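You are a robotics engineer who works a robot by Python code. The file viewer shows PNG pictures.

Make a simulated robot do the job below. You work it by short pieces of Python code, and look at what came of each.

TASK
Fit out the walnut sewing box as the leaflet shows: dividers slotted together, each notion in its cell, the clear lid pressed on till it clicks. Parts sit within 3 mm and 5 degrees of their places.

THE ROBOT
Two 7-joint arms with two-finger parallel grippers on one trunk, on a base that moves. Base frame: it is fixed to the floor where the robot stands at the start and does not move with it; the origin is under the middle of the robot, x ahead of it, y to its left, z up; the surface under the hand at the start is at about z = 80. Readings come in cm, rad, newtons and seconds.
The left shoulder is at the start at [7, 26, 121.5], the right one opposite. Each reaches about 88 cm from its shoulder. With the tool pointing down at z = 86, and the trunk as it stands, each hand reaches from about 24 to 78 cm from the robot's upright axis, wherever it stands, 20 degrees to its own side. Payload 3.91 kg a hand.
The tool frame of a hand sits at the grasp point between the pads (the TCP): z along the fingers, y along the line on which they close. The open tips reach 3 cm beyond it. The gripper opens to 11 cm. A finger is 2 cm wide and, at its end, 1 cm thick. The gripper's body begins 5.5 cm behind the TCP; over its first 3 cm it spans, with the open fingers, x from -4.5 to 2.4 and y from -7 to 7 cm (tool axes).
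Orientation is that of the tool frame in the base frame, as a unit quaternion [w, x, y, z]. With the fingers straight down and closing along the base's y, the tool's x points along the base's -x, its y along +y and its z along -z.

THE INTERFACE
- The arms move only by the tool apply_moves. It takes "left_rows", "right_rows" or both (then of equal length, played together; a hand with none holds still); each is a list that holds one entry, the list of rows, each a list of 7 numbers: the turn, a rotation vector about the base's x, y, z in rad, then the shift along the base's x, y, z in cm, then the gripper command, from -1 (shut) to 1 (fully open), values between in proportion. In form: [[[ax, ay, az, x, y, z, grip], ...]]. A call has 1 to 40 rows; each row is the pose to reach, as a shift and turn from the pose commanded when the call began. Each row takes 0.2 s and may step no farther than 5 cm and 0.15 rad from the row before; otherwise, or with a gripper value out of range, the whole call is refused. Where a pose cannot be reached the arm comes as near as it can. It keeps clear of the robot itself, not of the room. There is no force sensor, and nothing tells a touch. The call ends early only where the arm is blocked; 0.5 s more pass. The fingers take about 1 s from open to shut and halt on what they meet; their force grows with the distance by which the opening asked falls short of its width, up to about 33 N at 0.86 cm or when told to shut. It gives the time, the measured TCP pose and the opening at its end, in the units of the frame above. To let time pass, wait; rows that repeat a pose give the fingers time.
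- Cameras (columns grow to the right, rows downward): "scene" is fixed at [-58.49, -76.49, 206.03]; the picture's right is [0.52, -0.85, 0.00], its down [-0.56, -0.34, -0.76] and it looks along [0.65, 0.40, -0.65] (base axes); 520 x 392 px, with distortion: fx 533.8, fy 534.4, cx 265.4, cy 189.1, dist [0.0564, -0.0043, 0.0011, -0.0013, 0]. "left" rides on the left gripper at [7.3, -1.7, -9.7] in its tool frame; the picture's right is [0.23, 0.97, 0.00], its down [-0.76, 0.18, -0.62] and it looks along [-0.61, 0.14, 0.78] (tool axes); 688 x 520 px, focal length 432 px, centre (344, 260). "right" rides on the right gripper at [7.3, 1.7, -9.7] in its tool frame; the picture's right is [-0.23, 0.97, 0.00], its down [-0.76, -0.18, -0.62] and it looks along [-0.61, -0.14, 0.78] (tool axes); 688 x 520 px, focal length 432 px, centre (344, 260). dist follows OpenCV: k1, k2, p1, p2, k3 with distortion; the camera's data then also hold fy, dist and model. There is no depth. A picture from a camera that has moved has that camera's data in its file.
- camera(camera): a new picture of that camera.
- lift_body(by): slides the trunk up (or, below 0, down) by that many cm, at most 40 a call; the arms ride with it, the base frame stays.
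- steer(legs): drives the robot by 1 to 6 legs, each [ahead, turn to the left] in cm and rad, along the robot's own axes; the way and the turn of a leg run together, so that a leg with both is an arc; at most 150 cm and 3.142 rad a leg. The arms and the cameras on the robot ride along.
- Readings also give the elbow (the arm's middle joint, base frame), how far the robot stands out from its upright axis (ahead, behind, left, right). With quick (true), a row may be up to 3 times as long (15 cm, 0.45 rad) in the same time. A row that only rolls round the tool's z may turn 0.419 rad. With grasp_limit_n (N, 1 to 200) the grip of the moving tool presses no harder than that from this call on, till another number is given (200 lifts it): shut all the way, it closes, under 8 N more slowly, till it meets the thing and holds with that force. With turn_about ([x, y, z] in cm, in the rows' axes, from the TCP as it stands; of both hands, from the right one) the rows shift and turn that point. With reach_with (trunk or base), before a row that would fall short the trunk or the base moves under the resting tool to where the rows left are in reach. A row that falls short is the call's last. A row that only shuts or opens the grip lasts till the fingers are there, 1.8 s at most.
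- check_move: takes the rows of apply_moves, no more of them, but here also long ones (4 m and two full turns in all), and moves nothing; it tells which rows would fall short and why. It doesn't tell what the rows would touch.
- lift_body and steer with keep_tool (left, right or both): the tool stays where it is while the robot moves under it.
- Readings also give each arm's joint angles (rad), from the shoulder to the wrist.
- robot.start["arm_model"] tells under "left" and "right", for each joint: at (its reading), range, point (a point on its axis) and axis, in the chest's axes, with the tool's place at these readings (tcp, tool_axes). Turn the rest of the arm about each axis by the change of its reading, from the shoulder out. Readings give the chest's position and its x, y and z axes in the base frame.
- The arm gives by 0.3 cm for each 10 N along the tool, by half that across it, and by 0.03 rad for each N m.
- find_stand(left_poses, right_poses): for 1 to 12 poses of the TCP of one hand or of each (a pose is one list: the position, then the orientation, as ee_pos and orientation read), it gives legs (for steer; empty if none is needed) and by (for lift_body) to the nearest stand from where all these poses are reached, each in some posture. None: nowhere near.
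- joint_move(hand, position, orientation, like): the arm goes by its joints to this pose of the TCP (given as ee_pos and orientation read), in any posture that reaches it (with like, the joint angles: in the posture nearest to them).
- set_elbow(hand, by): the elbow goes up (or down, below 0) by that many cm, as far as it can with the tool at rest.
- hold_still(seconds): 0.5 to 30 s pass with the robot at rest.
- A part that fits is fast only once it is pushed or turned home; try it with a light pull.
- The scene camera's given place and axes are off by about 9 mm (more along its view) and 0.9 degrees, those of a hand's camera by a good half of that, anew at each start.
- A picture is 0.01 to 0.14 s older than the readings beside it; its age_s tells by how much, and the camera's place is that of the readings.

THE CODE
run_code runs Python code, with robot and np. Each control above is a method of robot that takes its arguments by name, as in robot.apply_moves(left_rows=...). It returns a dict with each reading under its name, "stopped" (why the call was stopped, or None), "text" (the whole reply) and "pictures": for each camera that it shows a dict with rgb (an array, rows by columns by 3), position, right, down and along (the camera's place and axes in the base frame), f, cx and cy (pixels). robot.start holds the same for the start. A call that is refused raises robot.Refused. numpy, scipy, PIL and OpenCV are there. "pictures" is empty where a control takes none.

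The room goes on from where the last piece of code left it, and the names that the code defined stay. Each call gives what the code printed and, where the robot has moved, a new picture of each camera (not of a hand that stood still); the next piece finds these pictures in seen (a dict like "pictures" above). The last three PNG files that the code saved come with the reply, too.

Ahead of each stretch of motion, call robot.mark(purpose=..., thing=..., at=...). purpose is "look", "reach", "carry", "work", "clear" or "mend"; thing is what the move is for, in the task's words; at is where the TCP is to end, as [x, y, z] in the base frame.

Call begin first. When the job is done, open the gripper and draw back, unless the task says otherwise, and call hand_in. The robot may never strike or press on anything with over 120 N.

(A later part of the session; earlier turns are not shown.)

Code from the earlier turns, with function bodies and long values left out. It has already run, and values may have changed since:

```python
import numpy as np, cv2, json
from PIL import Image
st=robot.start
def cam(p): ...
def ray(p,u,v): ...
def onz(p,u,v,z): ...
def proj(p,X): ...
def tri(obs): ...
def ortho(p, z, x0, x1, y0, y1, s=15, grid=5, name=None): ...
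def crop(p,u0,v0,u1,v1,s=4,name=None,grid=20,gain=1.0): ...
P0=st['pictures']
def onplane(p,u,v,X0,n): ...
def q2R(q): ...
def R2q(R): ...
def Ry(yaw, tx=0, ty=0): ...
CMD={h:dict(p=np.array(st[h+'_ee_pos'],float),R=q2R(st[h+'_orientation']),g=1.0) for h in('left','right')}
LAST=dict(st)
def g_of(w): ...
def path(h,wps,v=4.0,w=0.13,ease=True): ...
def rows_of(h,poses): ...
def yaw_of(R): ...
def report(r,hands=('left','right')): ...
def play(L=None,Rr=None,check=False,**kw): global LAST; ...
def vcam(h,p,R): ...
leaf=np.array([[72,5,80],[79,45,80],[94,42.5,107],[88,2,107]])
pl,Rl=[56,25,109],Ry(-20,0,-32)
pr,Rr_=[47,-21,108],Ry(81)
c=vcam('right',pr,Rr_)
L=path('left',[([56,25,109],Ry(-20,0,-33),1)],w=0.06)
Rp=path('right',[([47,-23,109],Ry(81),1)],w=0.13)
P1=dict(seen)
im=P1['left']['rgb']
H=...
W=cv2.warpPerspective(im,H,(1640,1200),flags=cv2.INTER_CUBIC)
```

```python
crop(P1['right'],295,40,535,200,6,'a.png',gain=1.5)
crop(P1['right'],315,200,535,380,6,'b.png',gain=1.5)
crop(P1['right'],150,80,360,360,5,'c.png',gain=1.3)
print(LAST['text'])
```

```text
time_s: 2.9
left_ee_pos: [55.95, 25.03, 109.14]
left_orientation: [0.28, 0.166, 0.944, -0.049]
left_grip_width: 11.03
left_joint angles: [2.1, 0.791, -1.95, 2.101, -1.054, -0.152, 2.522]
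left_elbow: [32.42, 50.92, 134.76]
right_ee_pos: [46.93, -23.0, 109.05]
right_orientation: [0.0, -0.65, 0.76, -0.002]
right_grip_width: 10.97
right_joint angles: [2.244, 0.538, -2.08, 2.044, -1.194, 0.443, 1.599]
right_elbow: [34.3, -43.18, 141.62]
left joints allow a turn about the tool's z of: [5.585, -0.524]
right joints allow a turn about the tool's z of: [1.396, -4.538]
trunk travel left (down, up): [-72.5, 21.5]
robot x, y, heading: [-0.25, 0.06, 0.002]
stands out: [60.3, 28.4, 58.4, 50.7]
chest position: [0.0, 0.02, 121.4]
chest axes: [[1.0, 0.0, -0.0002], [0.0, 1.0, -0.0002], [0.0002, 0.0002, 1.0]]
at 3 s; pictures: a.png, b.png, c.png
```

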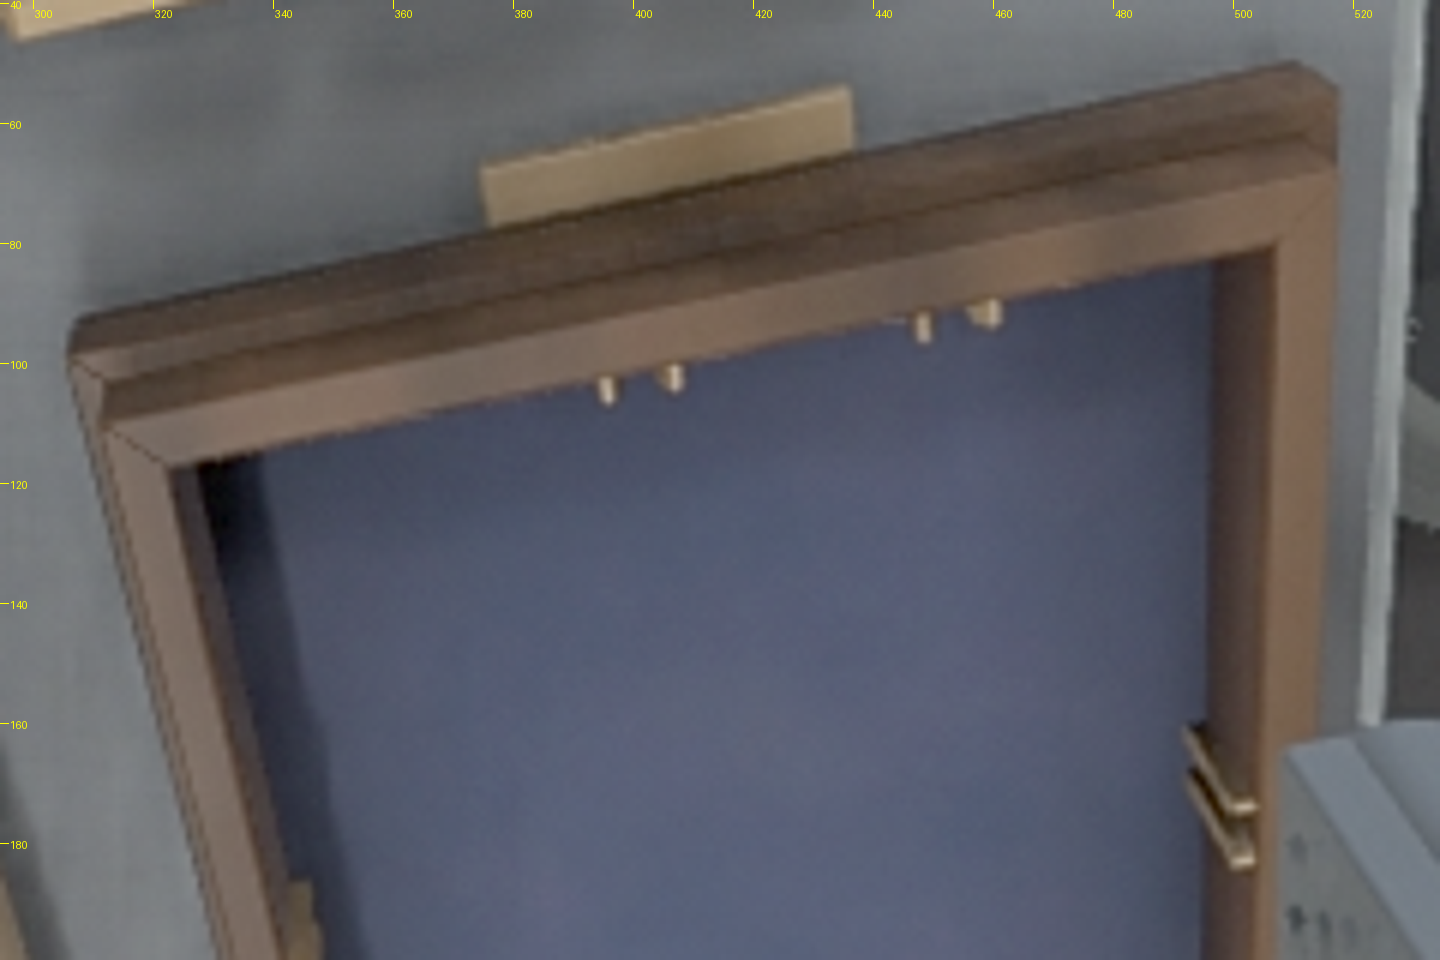

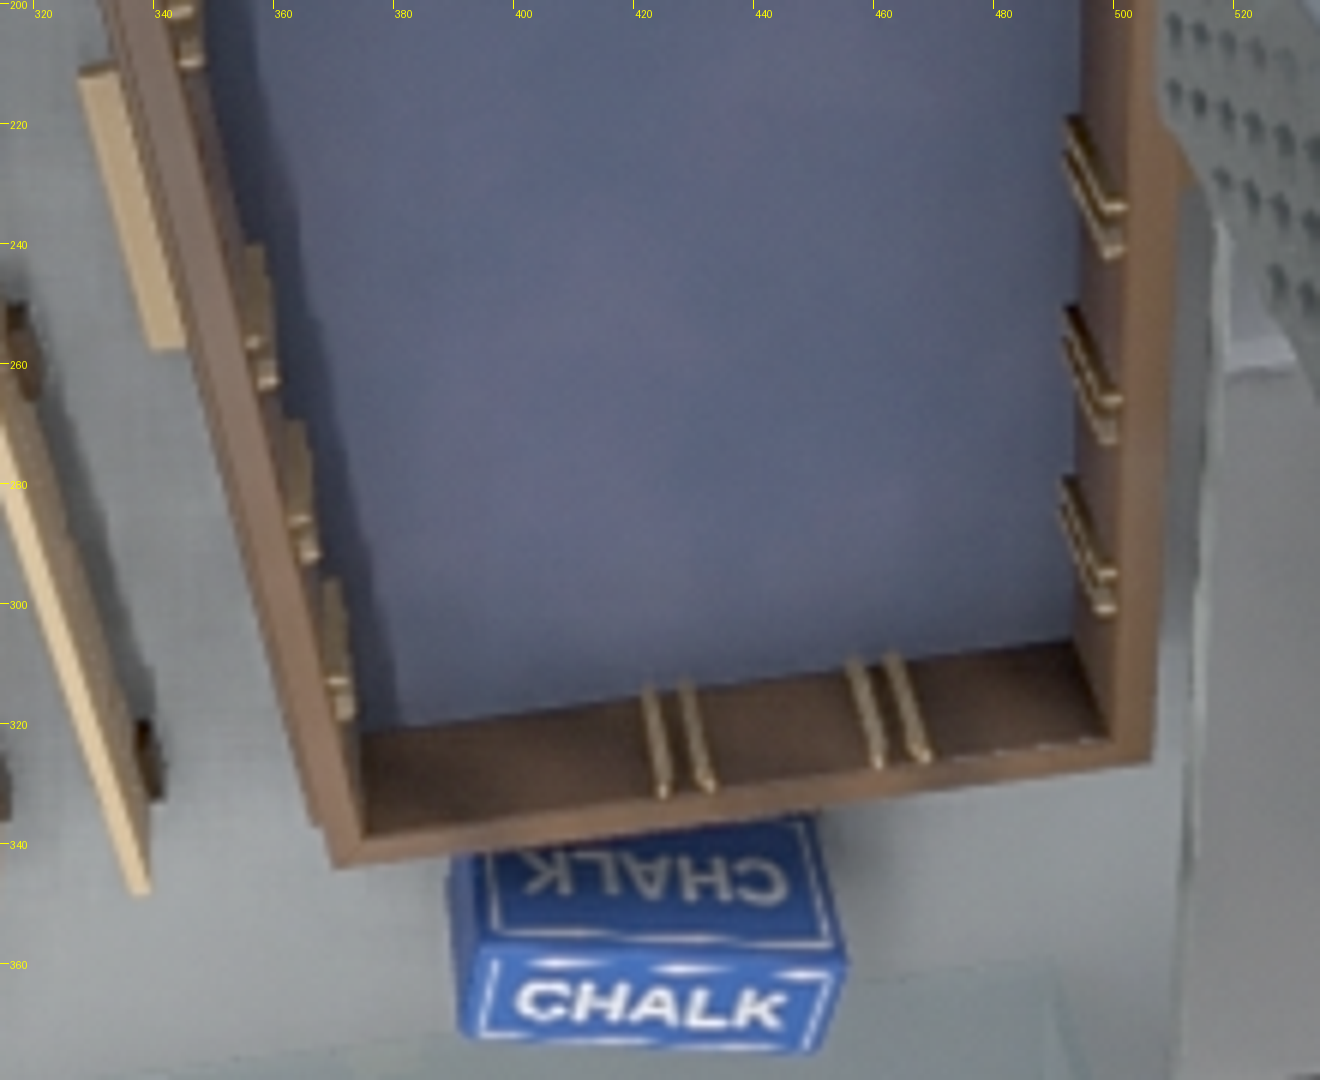

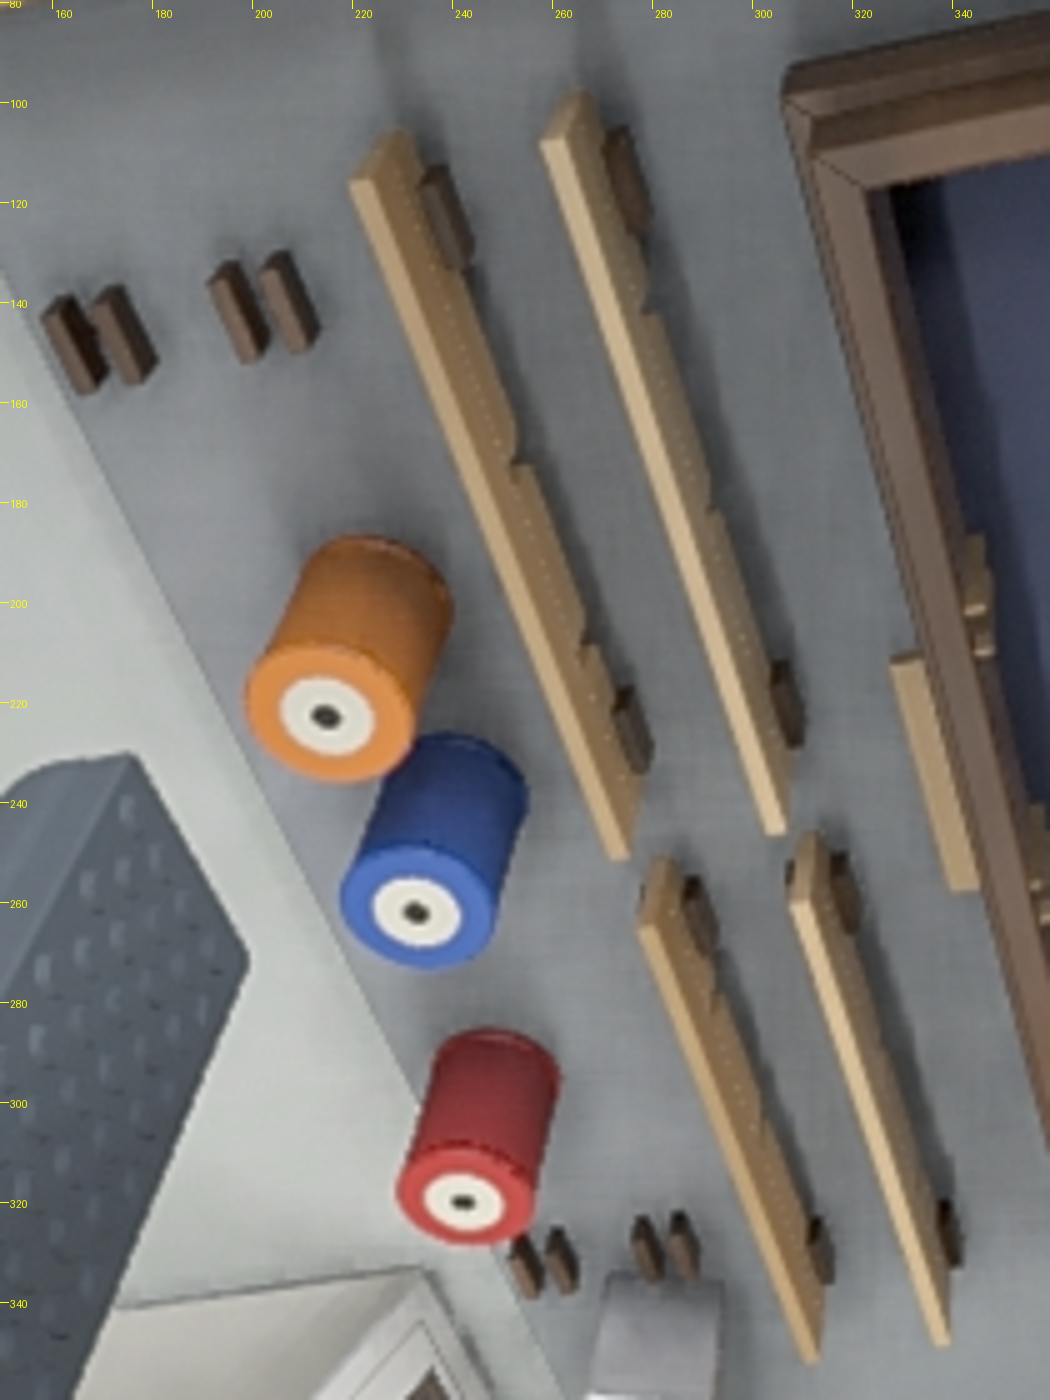

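```python
def camrel(p,r,h):
    o,Rc=cam(p);Rt=q2R(r[h+'_orientation'])
    return Rt.inv().apply(o-r[h+'_ee_pos']),Rt.inv().apply(Rc)
np.set_printoptions(suppress=True,precision=3,linewidth=150)
for h in('left','right'):
    print(h,*camrel(P0[h],st,h));print(h,*camrel(P1[h],LAST,h))
    for i in range(2):
        c=robot.camera(camera=h);p=c['pictures'][h];print(p['position'],p['along'],p['age_s'],c.get(h+'_ee_pos'), np.abs(p['rgb'].astype(float)-P1[h]['rgb']).mean())
print(c.keys())
```

```text
left [ 7.58 -1.71 -9.68] [[ 0.228  0.974  0.   ]
 [-0.761  0.178 -0.623]
 [-0.607  0.142  0.782]]
left [ 7.45  -1.742 -9.784] [[ 0.227  0.974  0.001]
 [-0.763  0.178 -0.622]
 [-0.606  0.141  0.783]]
[ 44.47  27.34 113.28] [ 0.927 -0.186 -0.326] 0.044 None 2.051352862254025
[ 44.47  27.34 113.28] [ 0.927 -0.186 -0.326] 0.044 None 0.8827994558735838
right [ 7.503  1.655 -9.89 ] [[-0.226  0.974  0.   ]
 [-0.762 -0.177 -0.623]
 [-0.607 -0.141  0.782]]
right [ 7.037  1.947 -9.868] [[-0.228  0.974 -0.   ]
 [-0.763 -0.179 -0.621]
 [-0.605 -0.142  0.784]]
[ 43.89 -29.62 118.93] [ 0.236  0.573 -0.785] 0.032 None 0.8266370378652356
[ 43.89 -29.62 118.93] [ 0.236  0.573 -0.785] 0.032 None 1.5016938729874776
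dict_keys(['stopped', 'text', 'taken', 'pictures'])
at 3 s; pictures: none, as the robot has not moved
```

```python
VIEWS=[]
def snap(h,r=None,n=3,tag=''):
    r=r or LAST
    ims=[];p=None
    for i in range(n):
        p=robot.camera(camera=h)['pictures'][h];ims.append(p['rgb'].astype(float))
    p=dict(p);p['rgb']=np.mean(ims,0).round().astype(np.uint8)
    v=dict(h=h,pic=p,tag=tag,id=len(VIEWS))
    if h!='scene':
        v.update(ee=np.array(r[h+'_ee_pos']),R=q2R(r[h+'_orientation']),q=r[h+'_joint angles'],cmd=dict(CMD[h]),w=r[h+'_grip_width'],chest=r['chest position'])
    VIEWS.append(v);print('view',v['id'],h,tag);return v
for h in('left','right'):
    VIEWS.append(dict(h=h,pic=P0[h],tag='start',id=len(VIEWS),ee=np.array(st[h+'_ee_pos']),R=q2R(st[h+'_orientation']),q=st[h+'_joint angles'],cmd=dict(p=np.array(st[h+'_ee_pos']),R=q2R(st[h+'_orientation']),g=1),w=11,chest=st['chest position']))
snap('left');snap('right');snap('scene',n=5)
L=path('left',[([52,27,106],Ry(-60,0,-12),1)],w=0.11);Rp=path('right',[([53,-24,103],Ry(126),1)],w=0.12)
print(len(L),len(Rp))
robot.mark(purpose='reach',thing='first long divider',at=[52,-24,85])
r=play(L,Rp)
snap('left');snap('right');
```

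```text
view 2 left 
view 3 right 
view 4 scene 
8 7
left pos [51.84, 26.98, 106.04] err [-0.16 -0.02  0.04] rot err [-0.19  0.04 -0.1 ] yaw -60.1 w 11.03 q [2.122, 0.737, -2.058, 1.934, -1.117, 0.312, 1.731] elbow [33.09, 49.65, 135.77]
right pos [53.06, -23.95, 103.01] err [0.06 0.05 0.01] rot err [-0.05  0.15  0.25] yaw 126.3 w 10.97 q [2.1, 0.48, -2.18, 1.805, -1.131, 0.377, 0.632] elbow [38.06, -41.19, 137.54]
t 4.9 stopped None chest [0.0, 0.02, 121.34]
view 5 left 
view 6 right
at 5 s; pictures: scene, right, left
```

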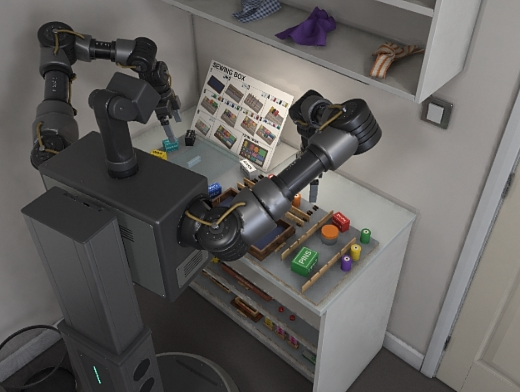

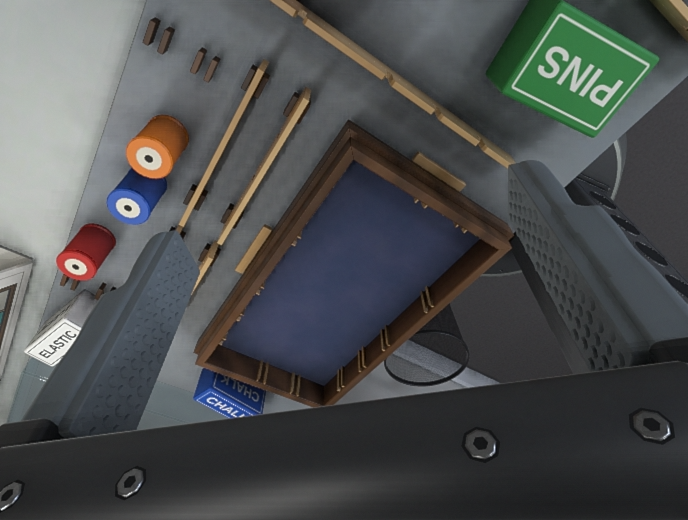

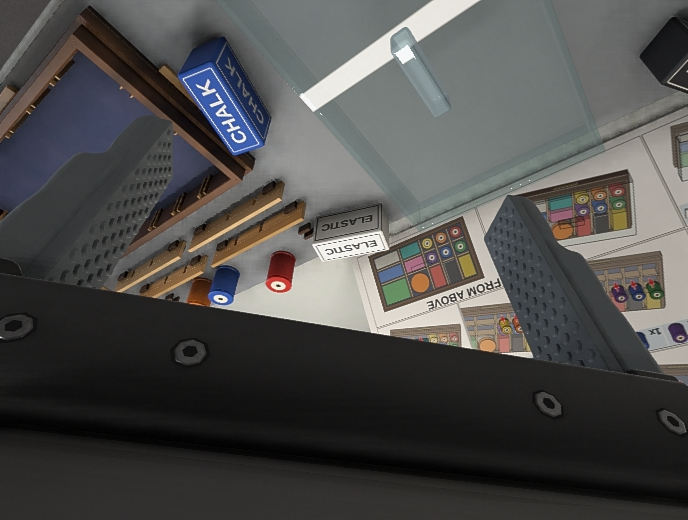

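```python
boxc=np.array([[38.5,11.7,84],[54.5,9.5,84],[50.5,-17,84],[35,-14.5,84],[43,11,84],[47,10.3,84],[39,-15.3,84],[43,-16,84]])
for p,R in [([47,22,101],Ry(-112,0,-3)),([47,21,100],Ry(-108,0,-5)),([47,20,100],Ry(-105,0,-3))]:
    c=vcam('left',p,R);print(c['position'],proj(c,boxc).round().tolist())
div=np.array([[64.5,-26.5,83.3],[38.5,-22,83.3],[51.5,-24.2,83.3],[58,-39,83.3],[33,-35,83.3]])
for p,R in [([55,-24.7,96],Ry(171)),([57,-25,97],Ry(171,0,8)),([54,-24.6,97],Ry(171,0,10))]:
    c=vcam('right',p,R);print(c['position'],proj(c,div).round().tolist(),proj(c,boxc).round().tolist())
```

```text
[ 48.44   30.129 110.27 ] [[256.0, 225.0], [470.0, 223.0], [426.0, 409.0], [291.0, 407.0], [316.0, 225.0], [369.0, 227.0], [326.0, 408.0], [361.0, 409.0]]
[ 47.968  29.512 108.983] [[241.0, 207.0], [464.0, 219.0], [404.0, 403.0], [268.0, 395.0], [304.0, 211.0], [360.0, 216.0], [303.0, 398.0], [339.0, 400.0]]
[ 47.439  28.244 109.27 ] [[228.0, 200.0], [454.0, 221.0], [386.0, 412.0], [246.0, 401.0], [293.0, 207.0], [350.0, 214.0], [283.0, 404.0], [320.0, 407.0]]
[ 62.152 -27.508 105.89 ] [[297.0, -144.0], [394.0, 322.0], [361.0, 165.0], [648.0, -99.0], [580.0, 324.0]] [[47.0, 422.0], [-105.0, 300.0], [256.0, 225.0], [322.0, 379.0], [13.0, 394.0], [-21.0, 365.0], [310.0, 347.0], [296.0, 311.0]]
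[ 62.72  -27.582 107.838] [[325.0, -28.0], [404.0, 371.0], [373.0, 220.0], [617.0, 5.0], [588.0, 377.0]] [[58.0, 467.0], [-64.0, 337.0], [276.0, 273.0], [332.0, 428.0], [30.0, 436.0], [2.0, 405.0], [322.0, 394.0], [309.0, 357.0]]
[ 59.343 -27.122 108.043] [[310.0, -92.0], [398.0, 352.0], [364.0, 183.0], [617.0, -57.0], [593.0, 360.0]] [[37.0, 457.0], [-92.0, 312.0], [262.0, 241.0], [323.0, 415.0], [6.0, 422.0], [-23.0, 387.0], [312.0, 377.0], [298.0, 334.0]]
at 5 s; pictures: none, as the robot has not moved
```

```python
pr,Rr_=[58.5,-25.3,98.5],Ry(171,0,9)
c=vcam('right',pr,Rr_);print(c['position'],proj(c,div).round().tolist())
pl,Rl=[47,22,99],Ry(-110,0,-17)
c=vcam('left',pl,Rl);print(c['position'],proj(c,boxc).round().tolist())
L=path('left',[(pl,Rl,1)],w=0.12);Rp=path('right',[(pr,Rr_,0.2)],w=0.11)
print(len(L),len(Rp))
r=play(L,Rp)
snap('left');snap('right');
```

```text
[ 64.033 -27.852 109.442] [[334.0, 14.0], [405.0, 376.0], [377.0, 235.0], [598.0, 44.0], [580.0, 383.0]]
[ 48.84   32.056 106.041] [[257.0, 173.0], [487.0, 185.0], [422.0, 344.0], [292.0, 334.0], [321.0, 177.0], [378.0, 182.0], [326.0, 337.0], [359.0, 340.0]]
8 8
left pos [46.84, 21.97, 98.93] err [-0.16 -0.03 -0.07] rot err [-0.09  0.07 -0.02] yaw -110.0 w 11.03 q [1.972, 0.688, -2.094, 1.995, -0.958, 0.354, 0.976] elbow [36.13, 47.82, 132.15]
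right pos [58.45, -25.31, 98.47] err [-0.05 -0.01 -0.03] rot err [-0.22  0.16  0.24] yaw 171.3 w 6.66 q [1.991, 0.463, -2.22, 1.693, -1.045, 0.166, -0.223] elbow [39.6, -40.42, 134.03]
t 7.0 stopped None chest [0.1, -0.05, 121.35]
view 7 left 
view 8 right
at 7 s; pictures: scene, right, left
```

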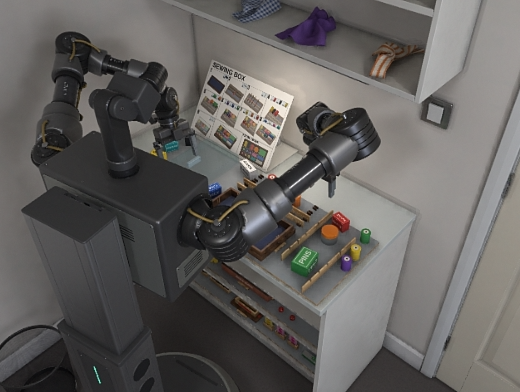

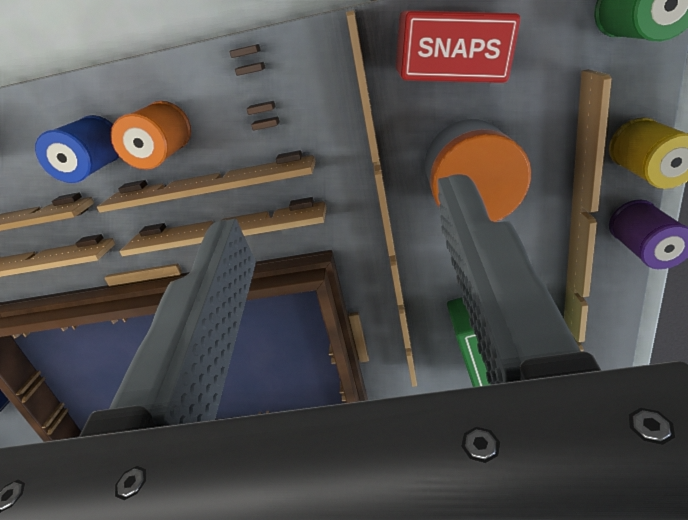

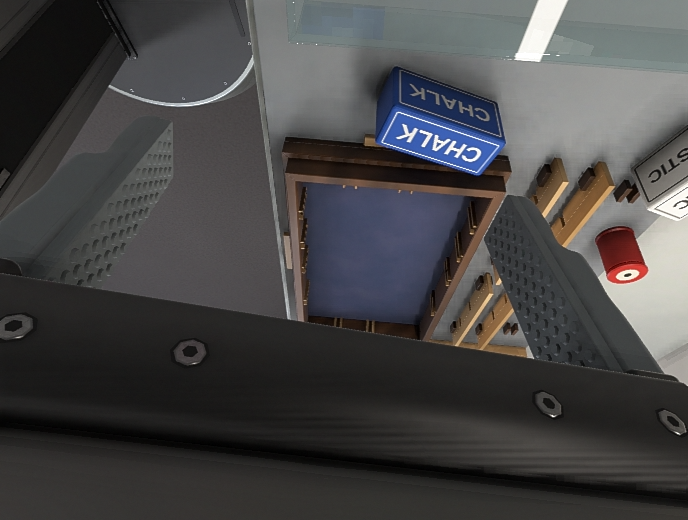

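```python
V=lambda i:VIEWS[i]['pic']
crop(V(8),220,0,440,200,6,'a.png',gain=1.3)
crop(V(8),230,195,450,405,6,'b.png',gain=1.5)
crop(V(8),0,100,240,400,5,'c.png',gain=1.5)
```

```text
at 7 s; pictures: a.png, b.png, c.png
```

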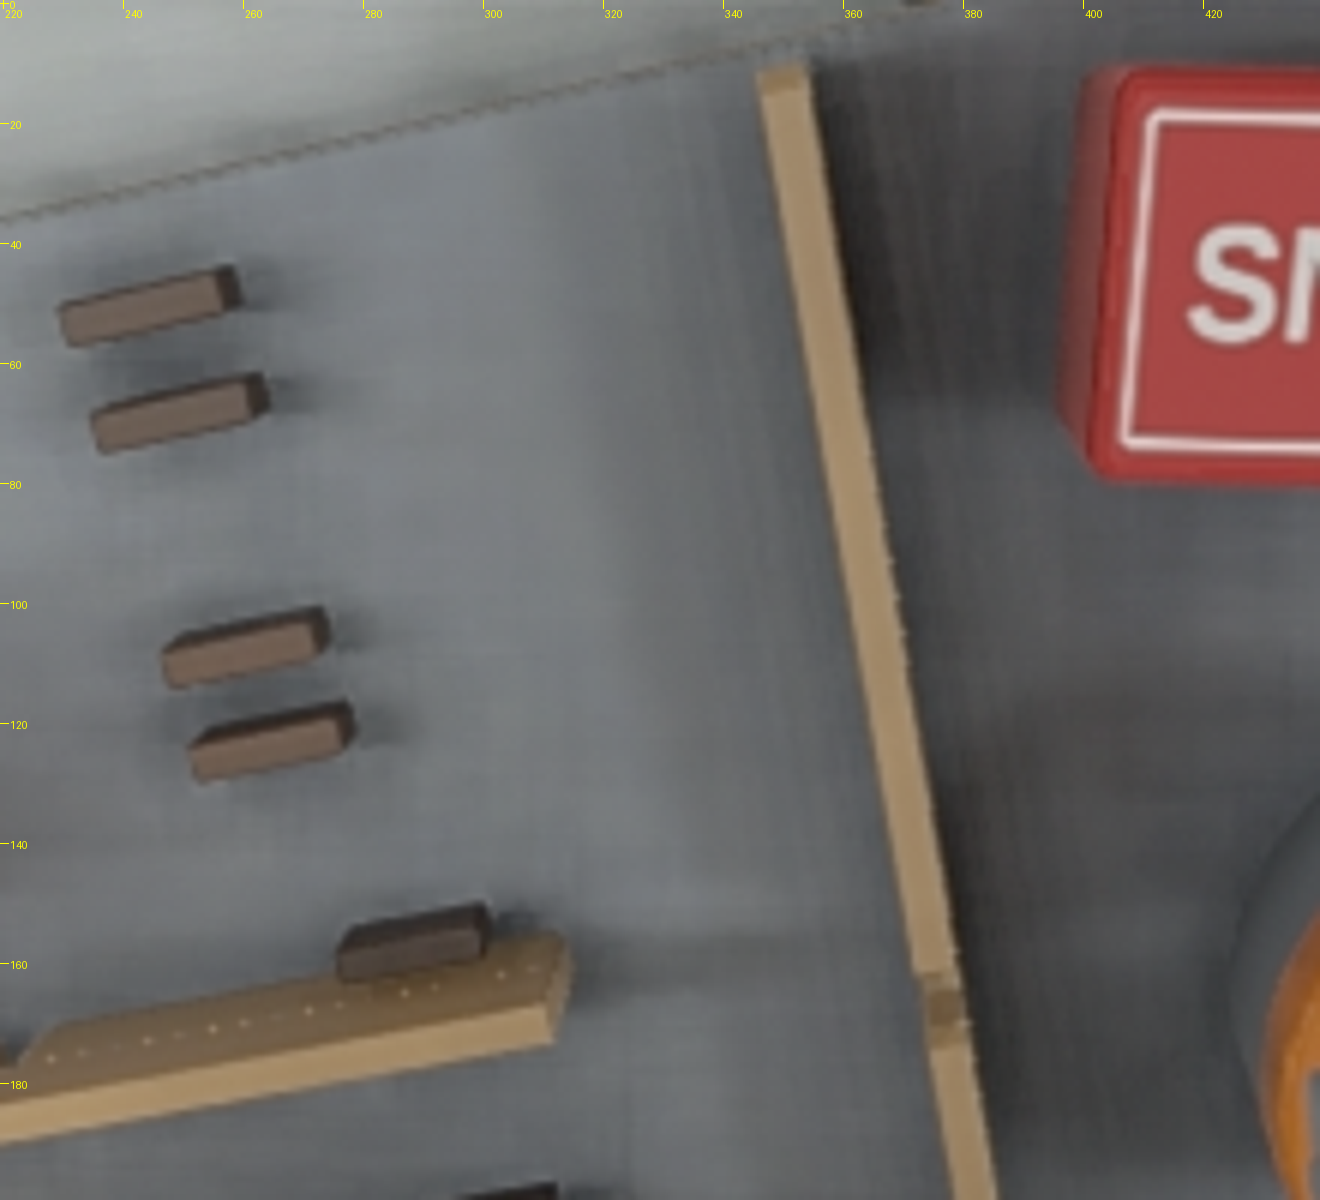

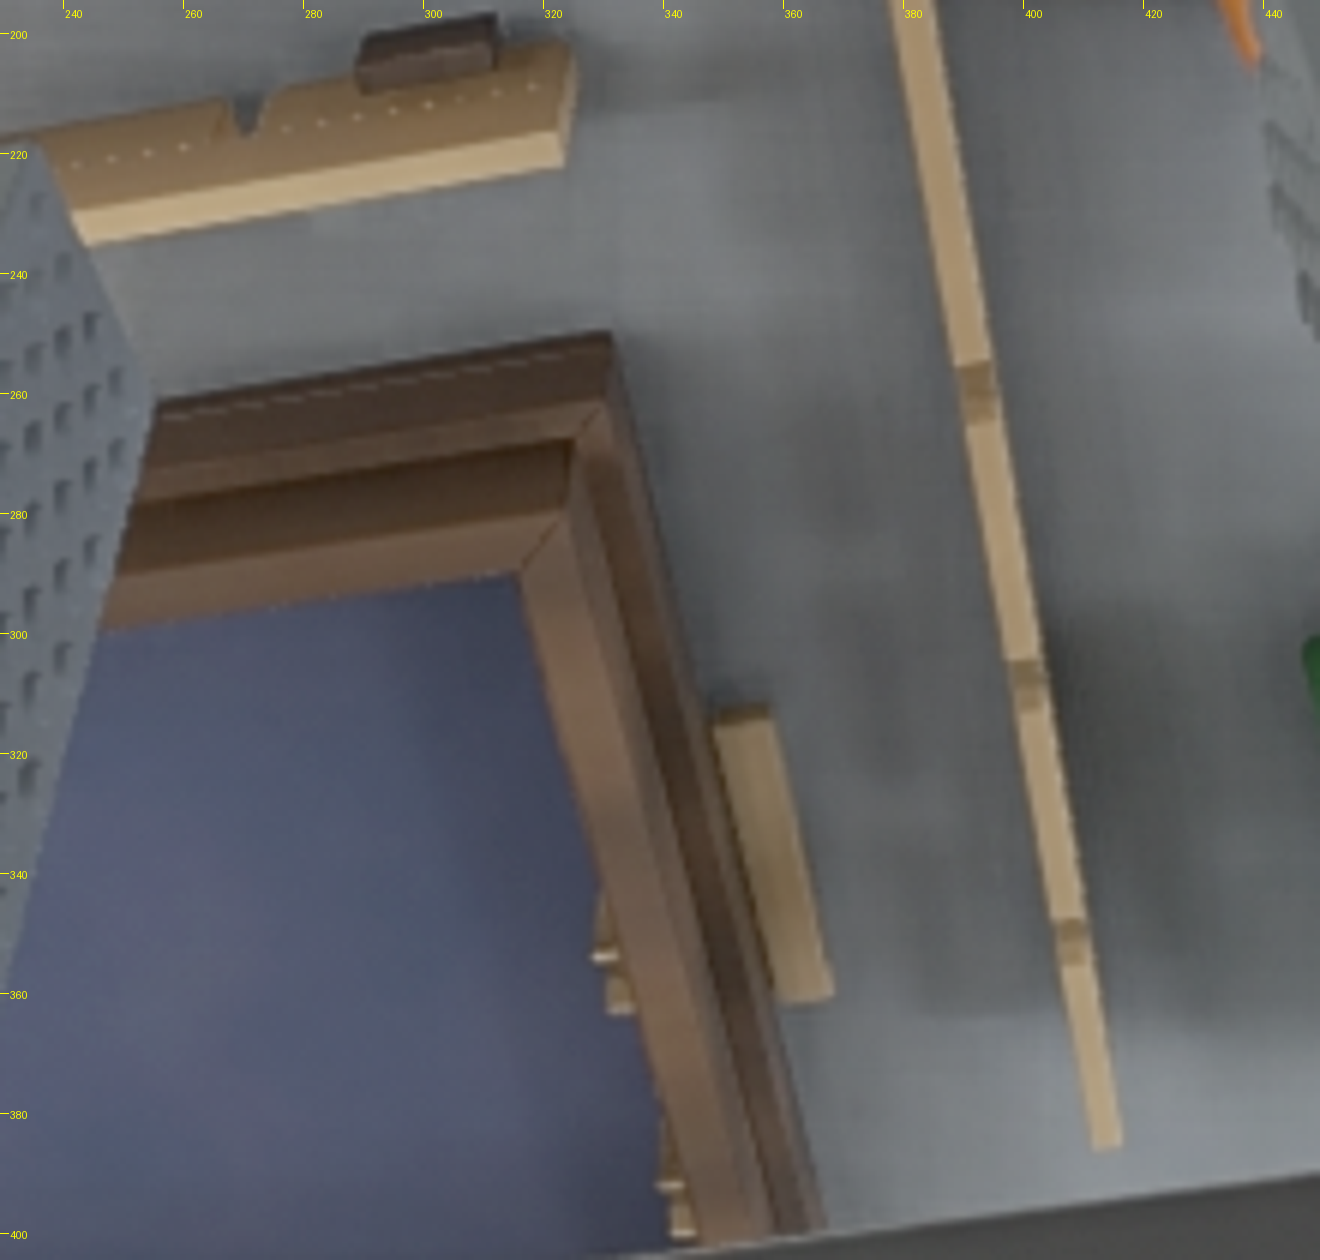

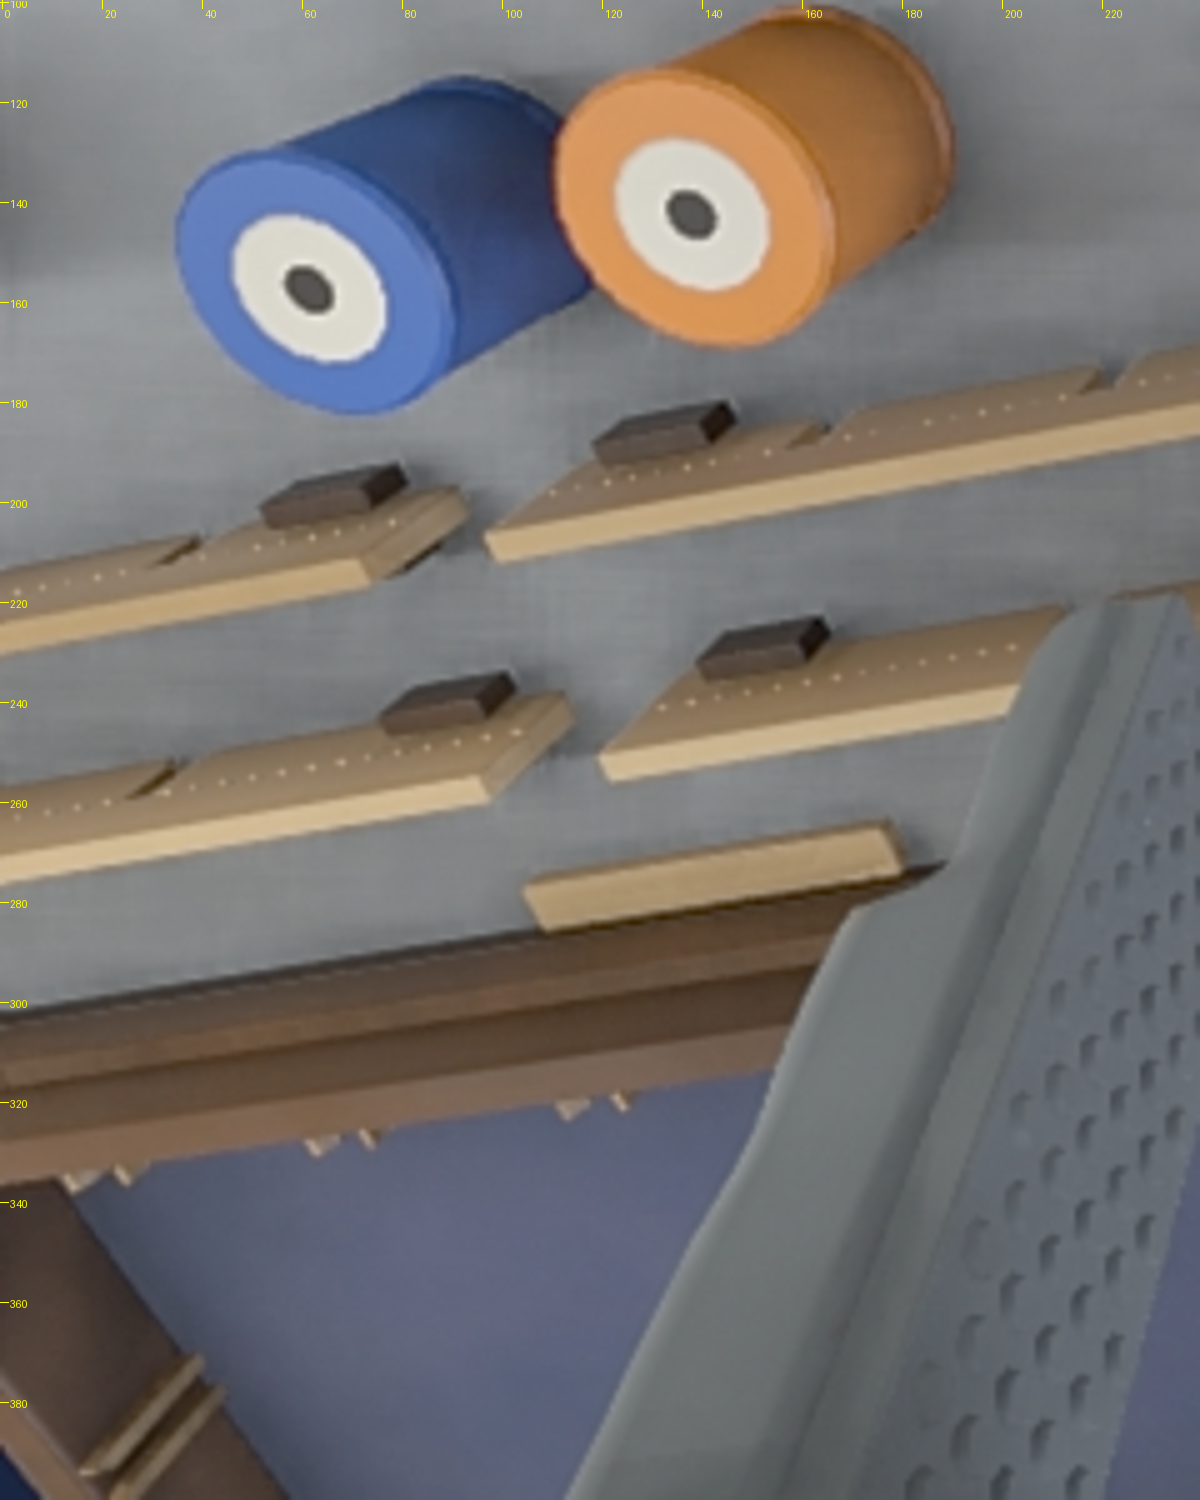

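```python
crop(V(6),130,0,370,200,6,'a.png',gain=1.4)
crop(V(6),320,50,540,270,6,'b.png',gain=1.5)
crop(V(6),180,210,450,420,5,'c.png',gain=1.6)
```

```text
at 7 s; pictures: a.png, b.png, c.png
```

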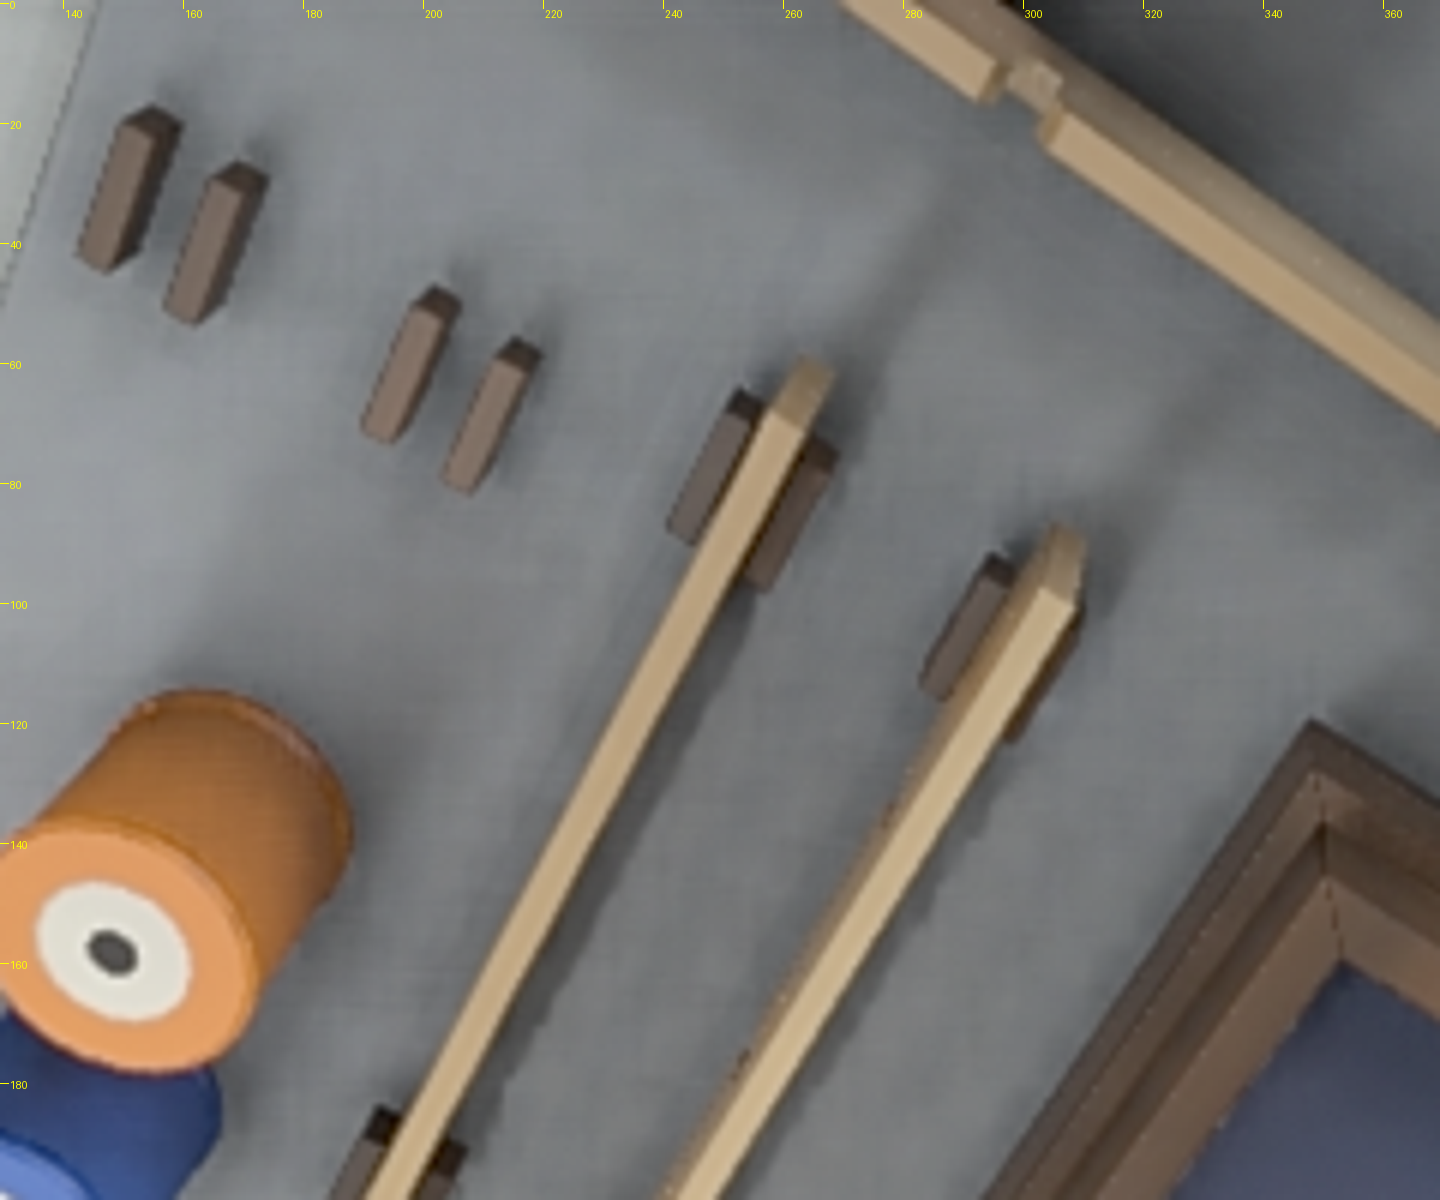

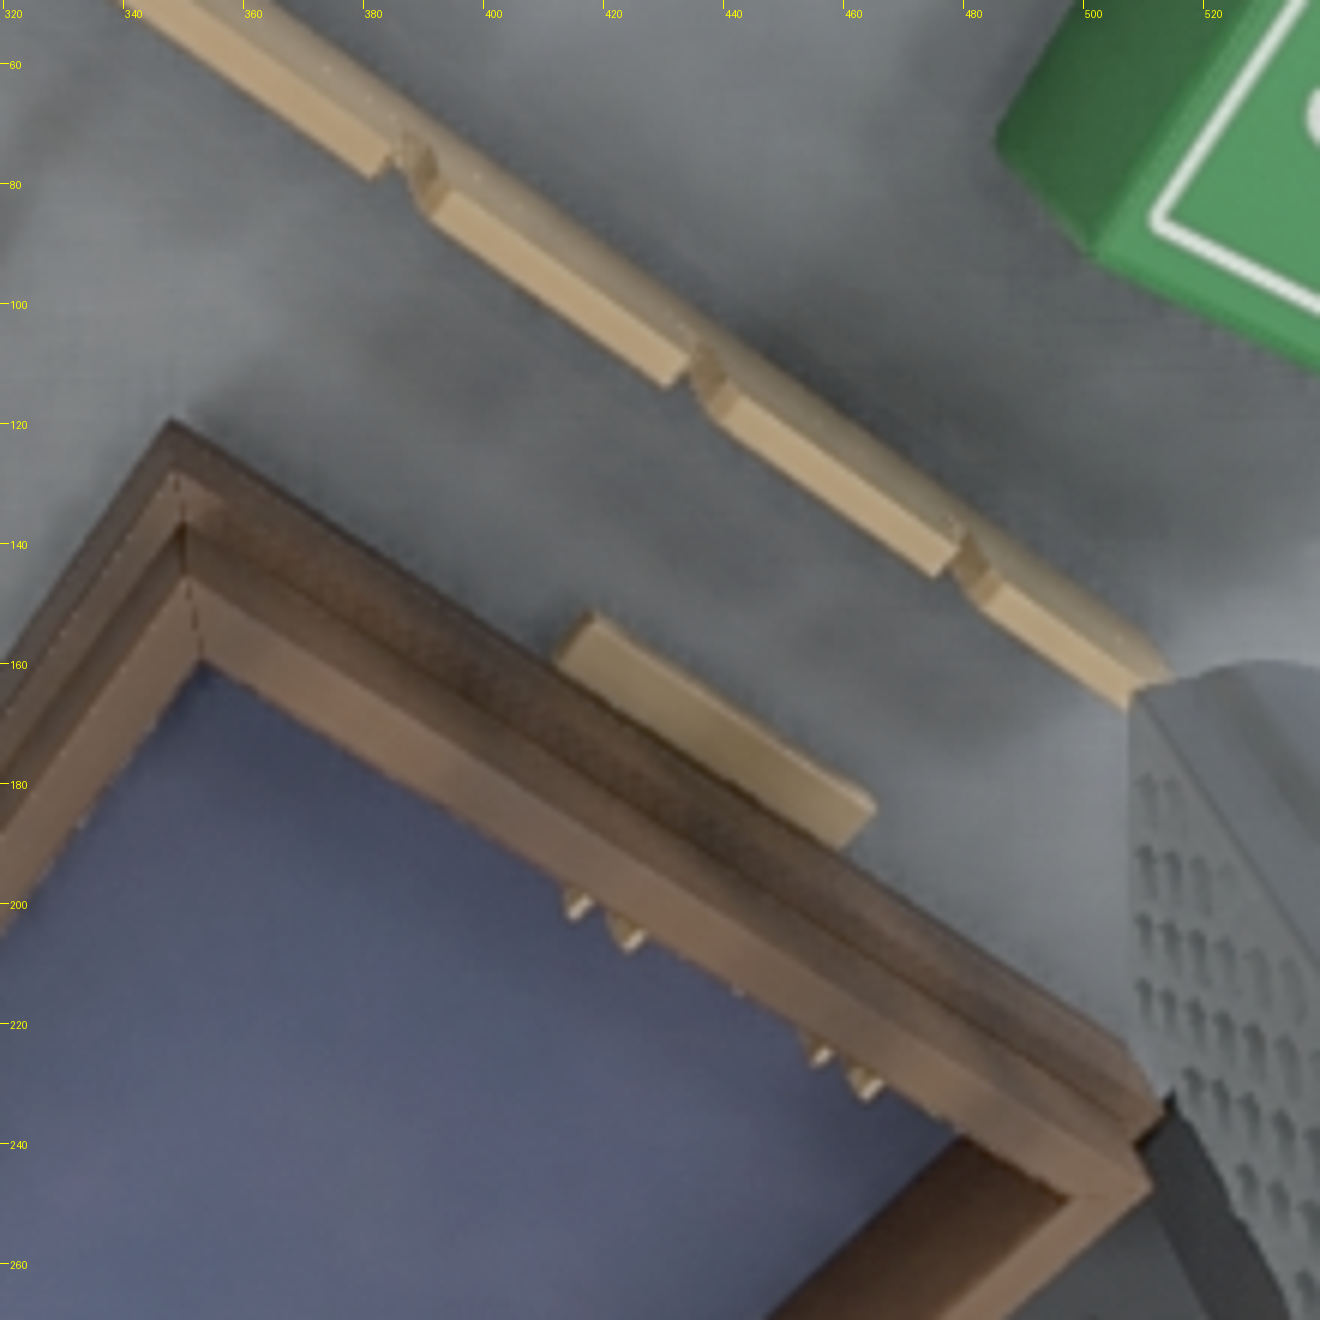

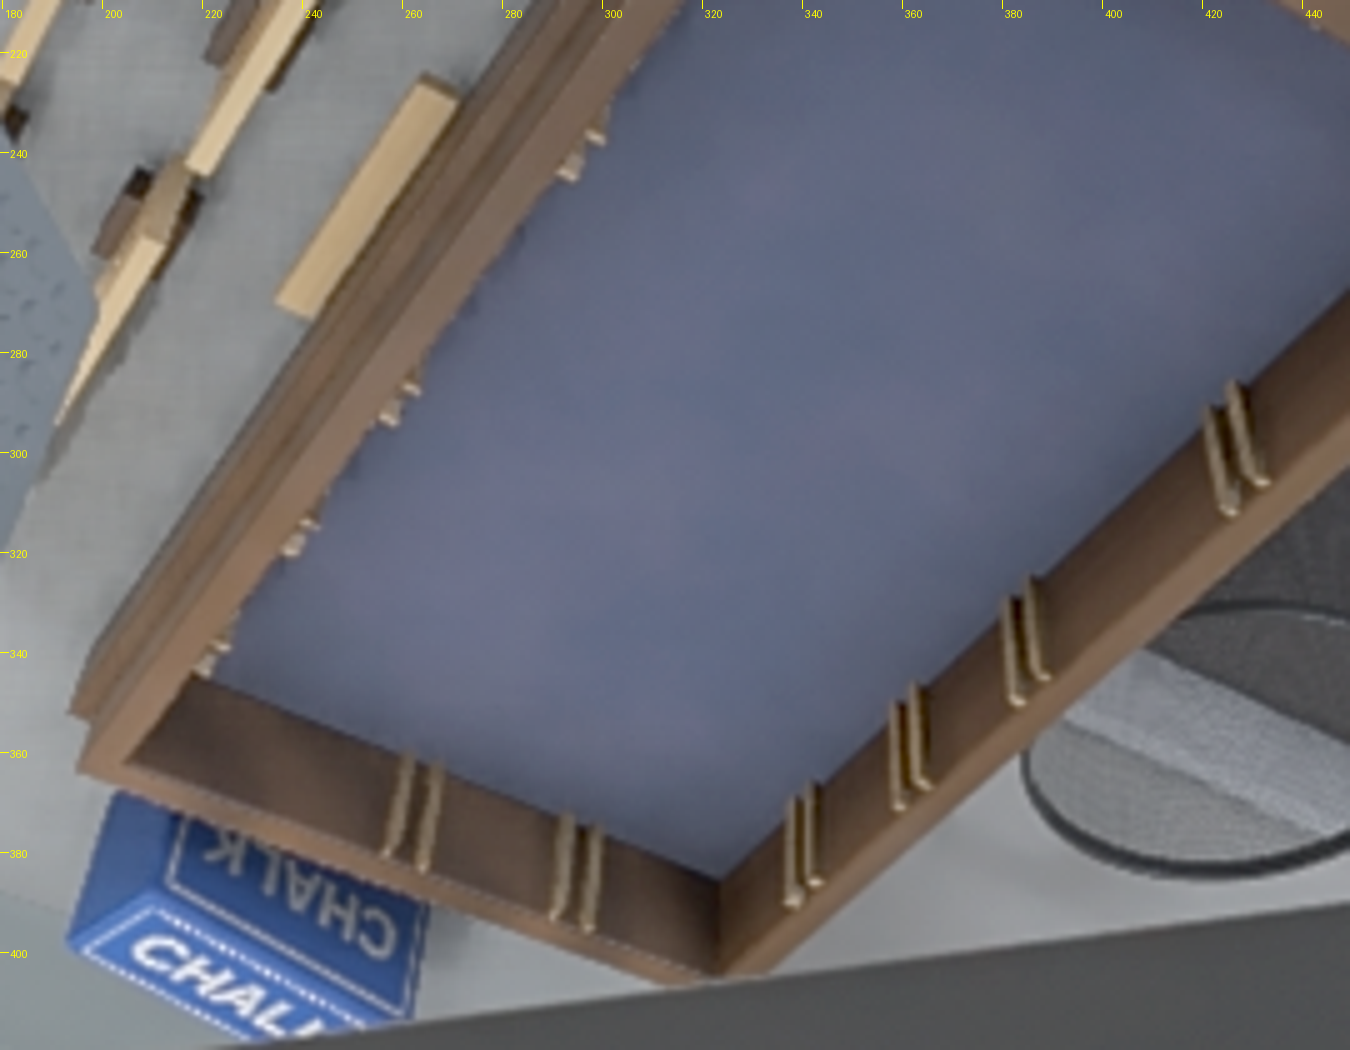

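```python
crop(V(7),270,120,520,350,6,'a.png',gain=1.6)
crop(V(5),0,0,320,320,4,'b.png',gain=1.6)
crop(V(1),380,0,688,190,5,'c.png',gain=1.3)
```

```text
at 7 s; pictures: a.png, b.png, c.png
```

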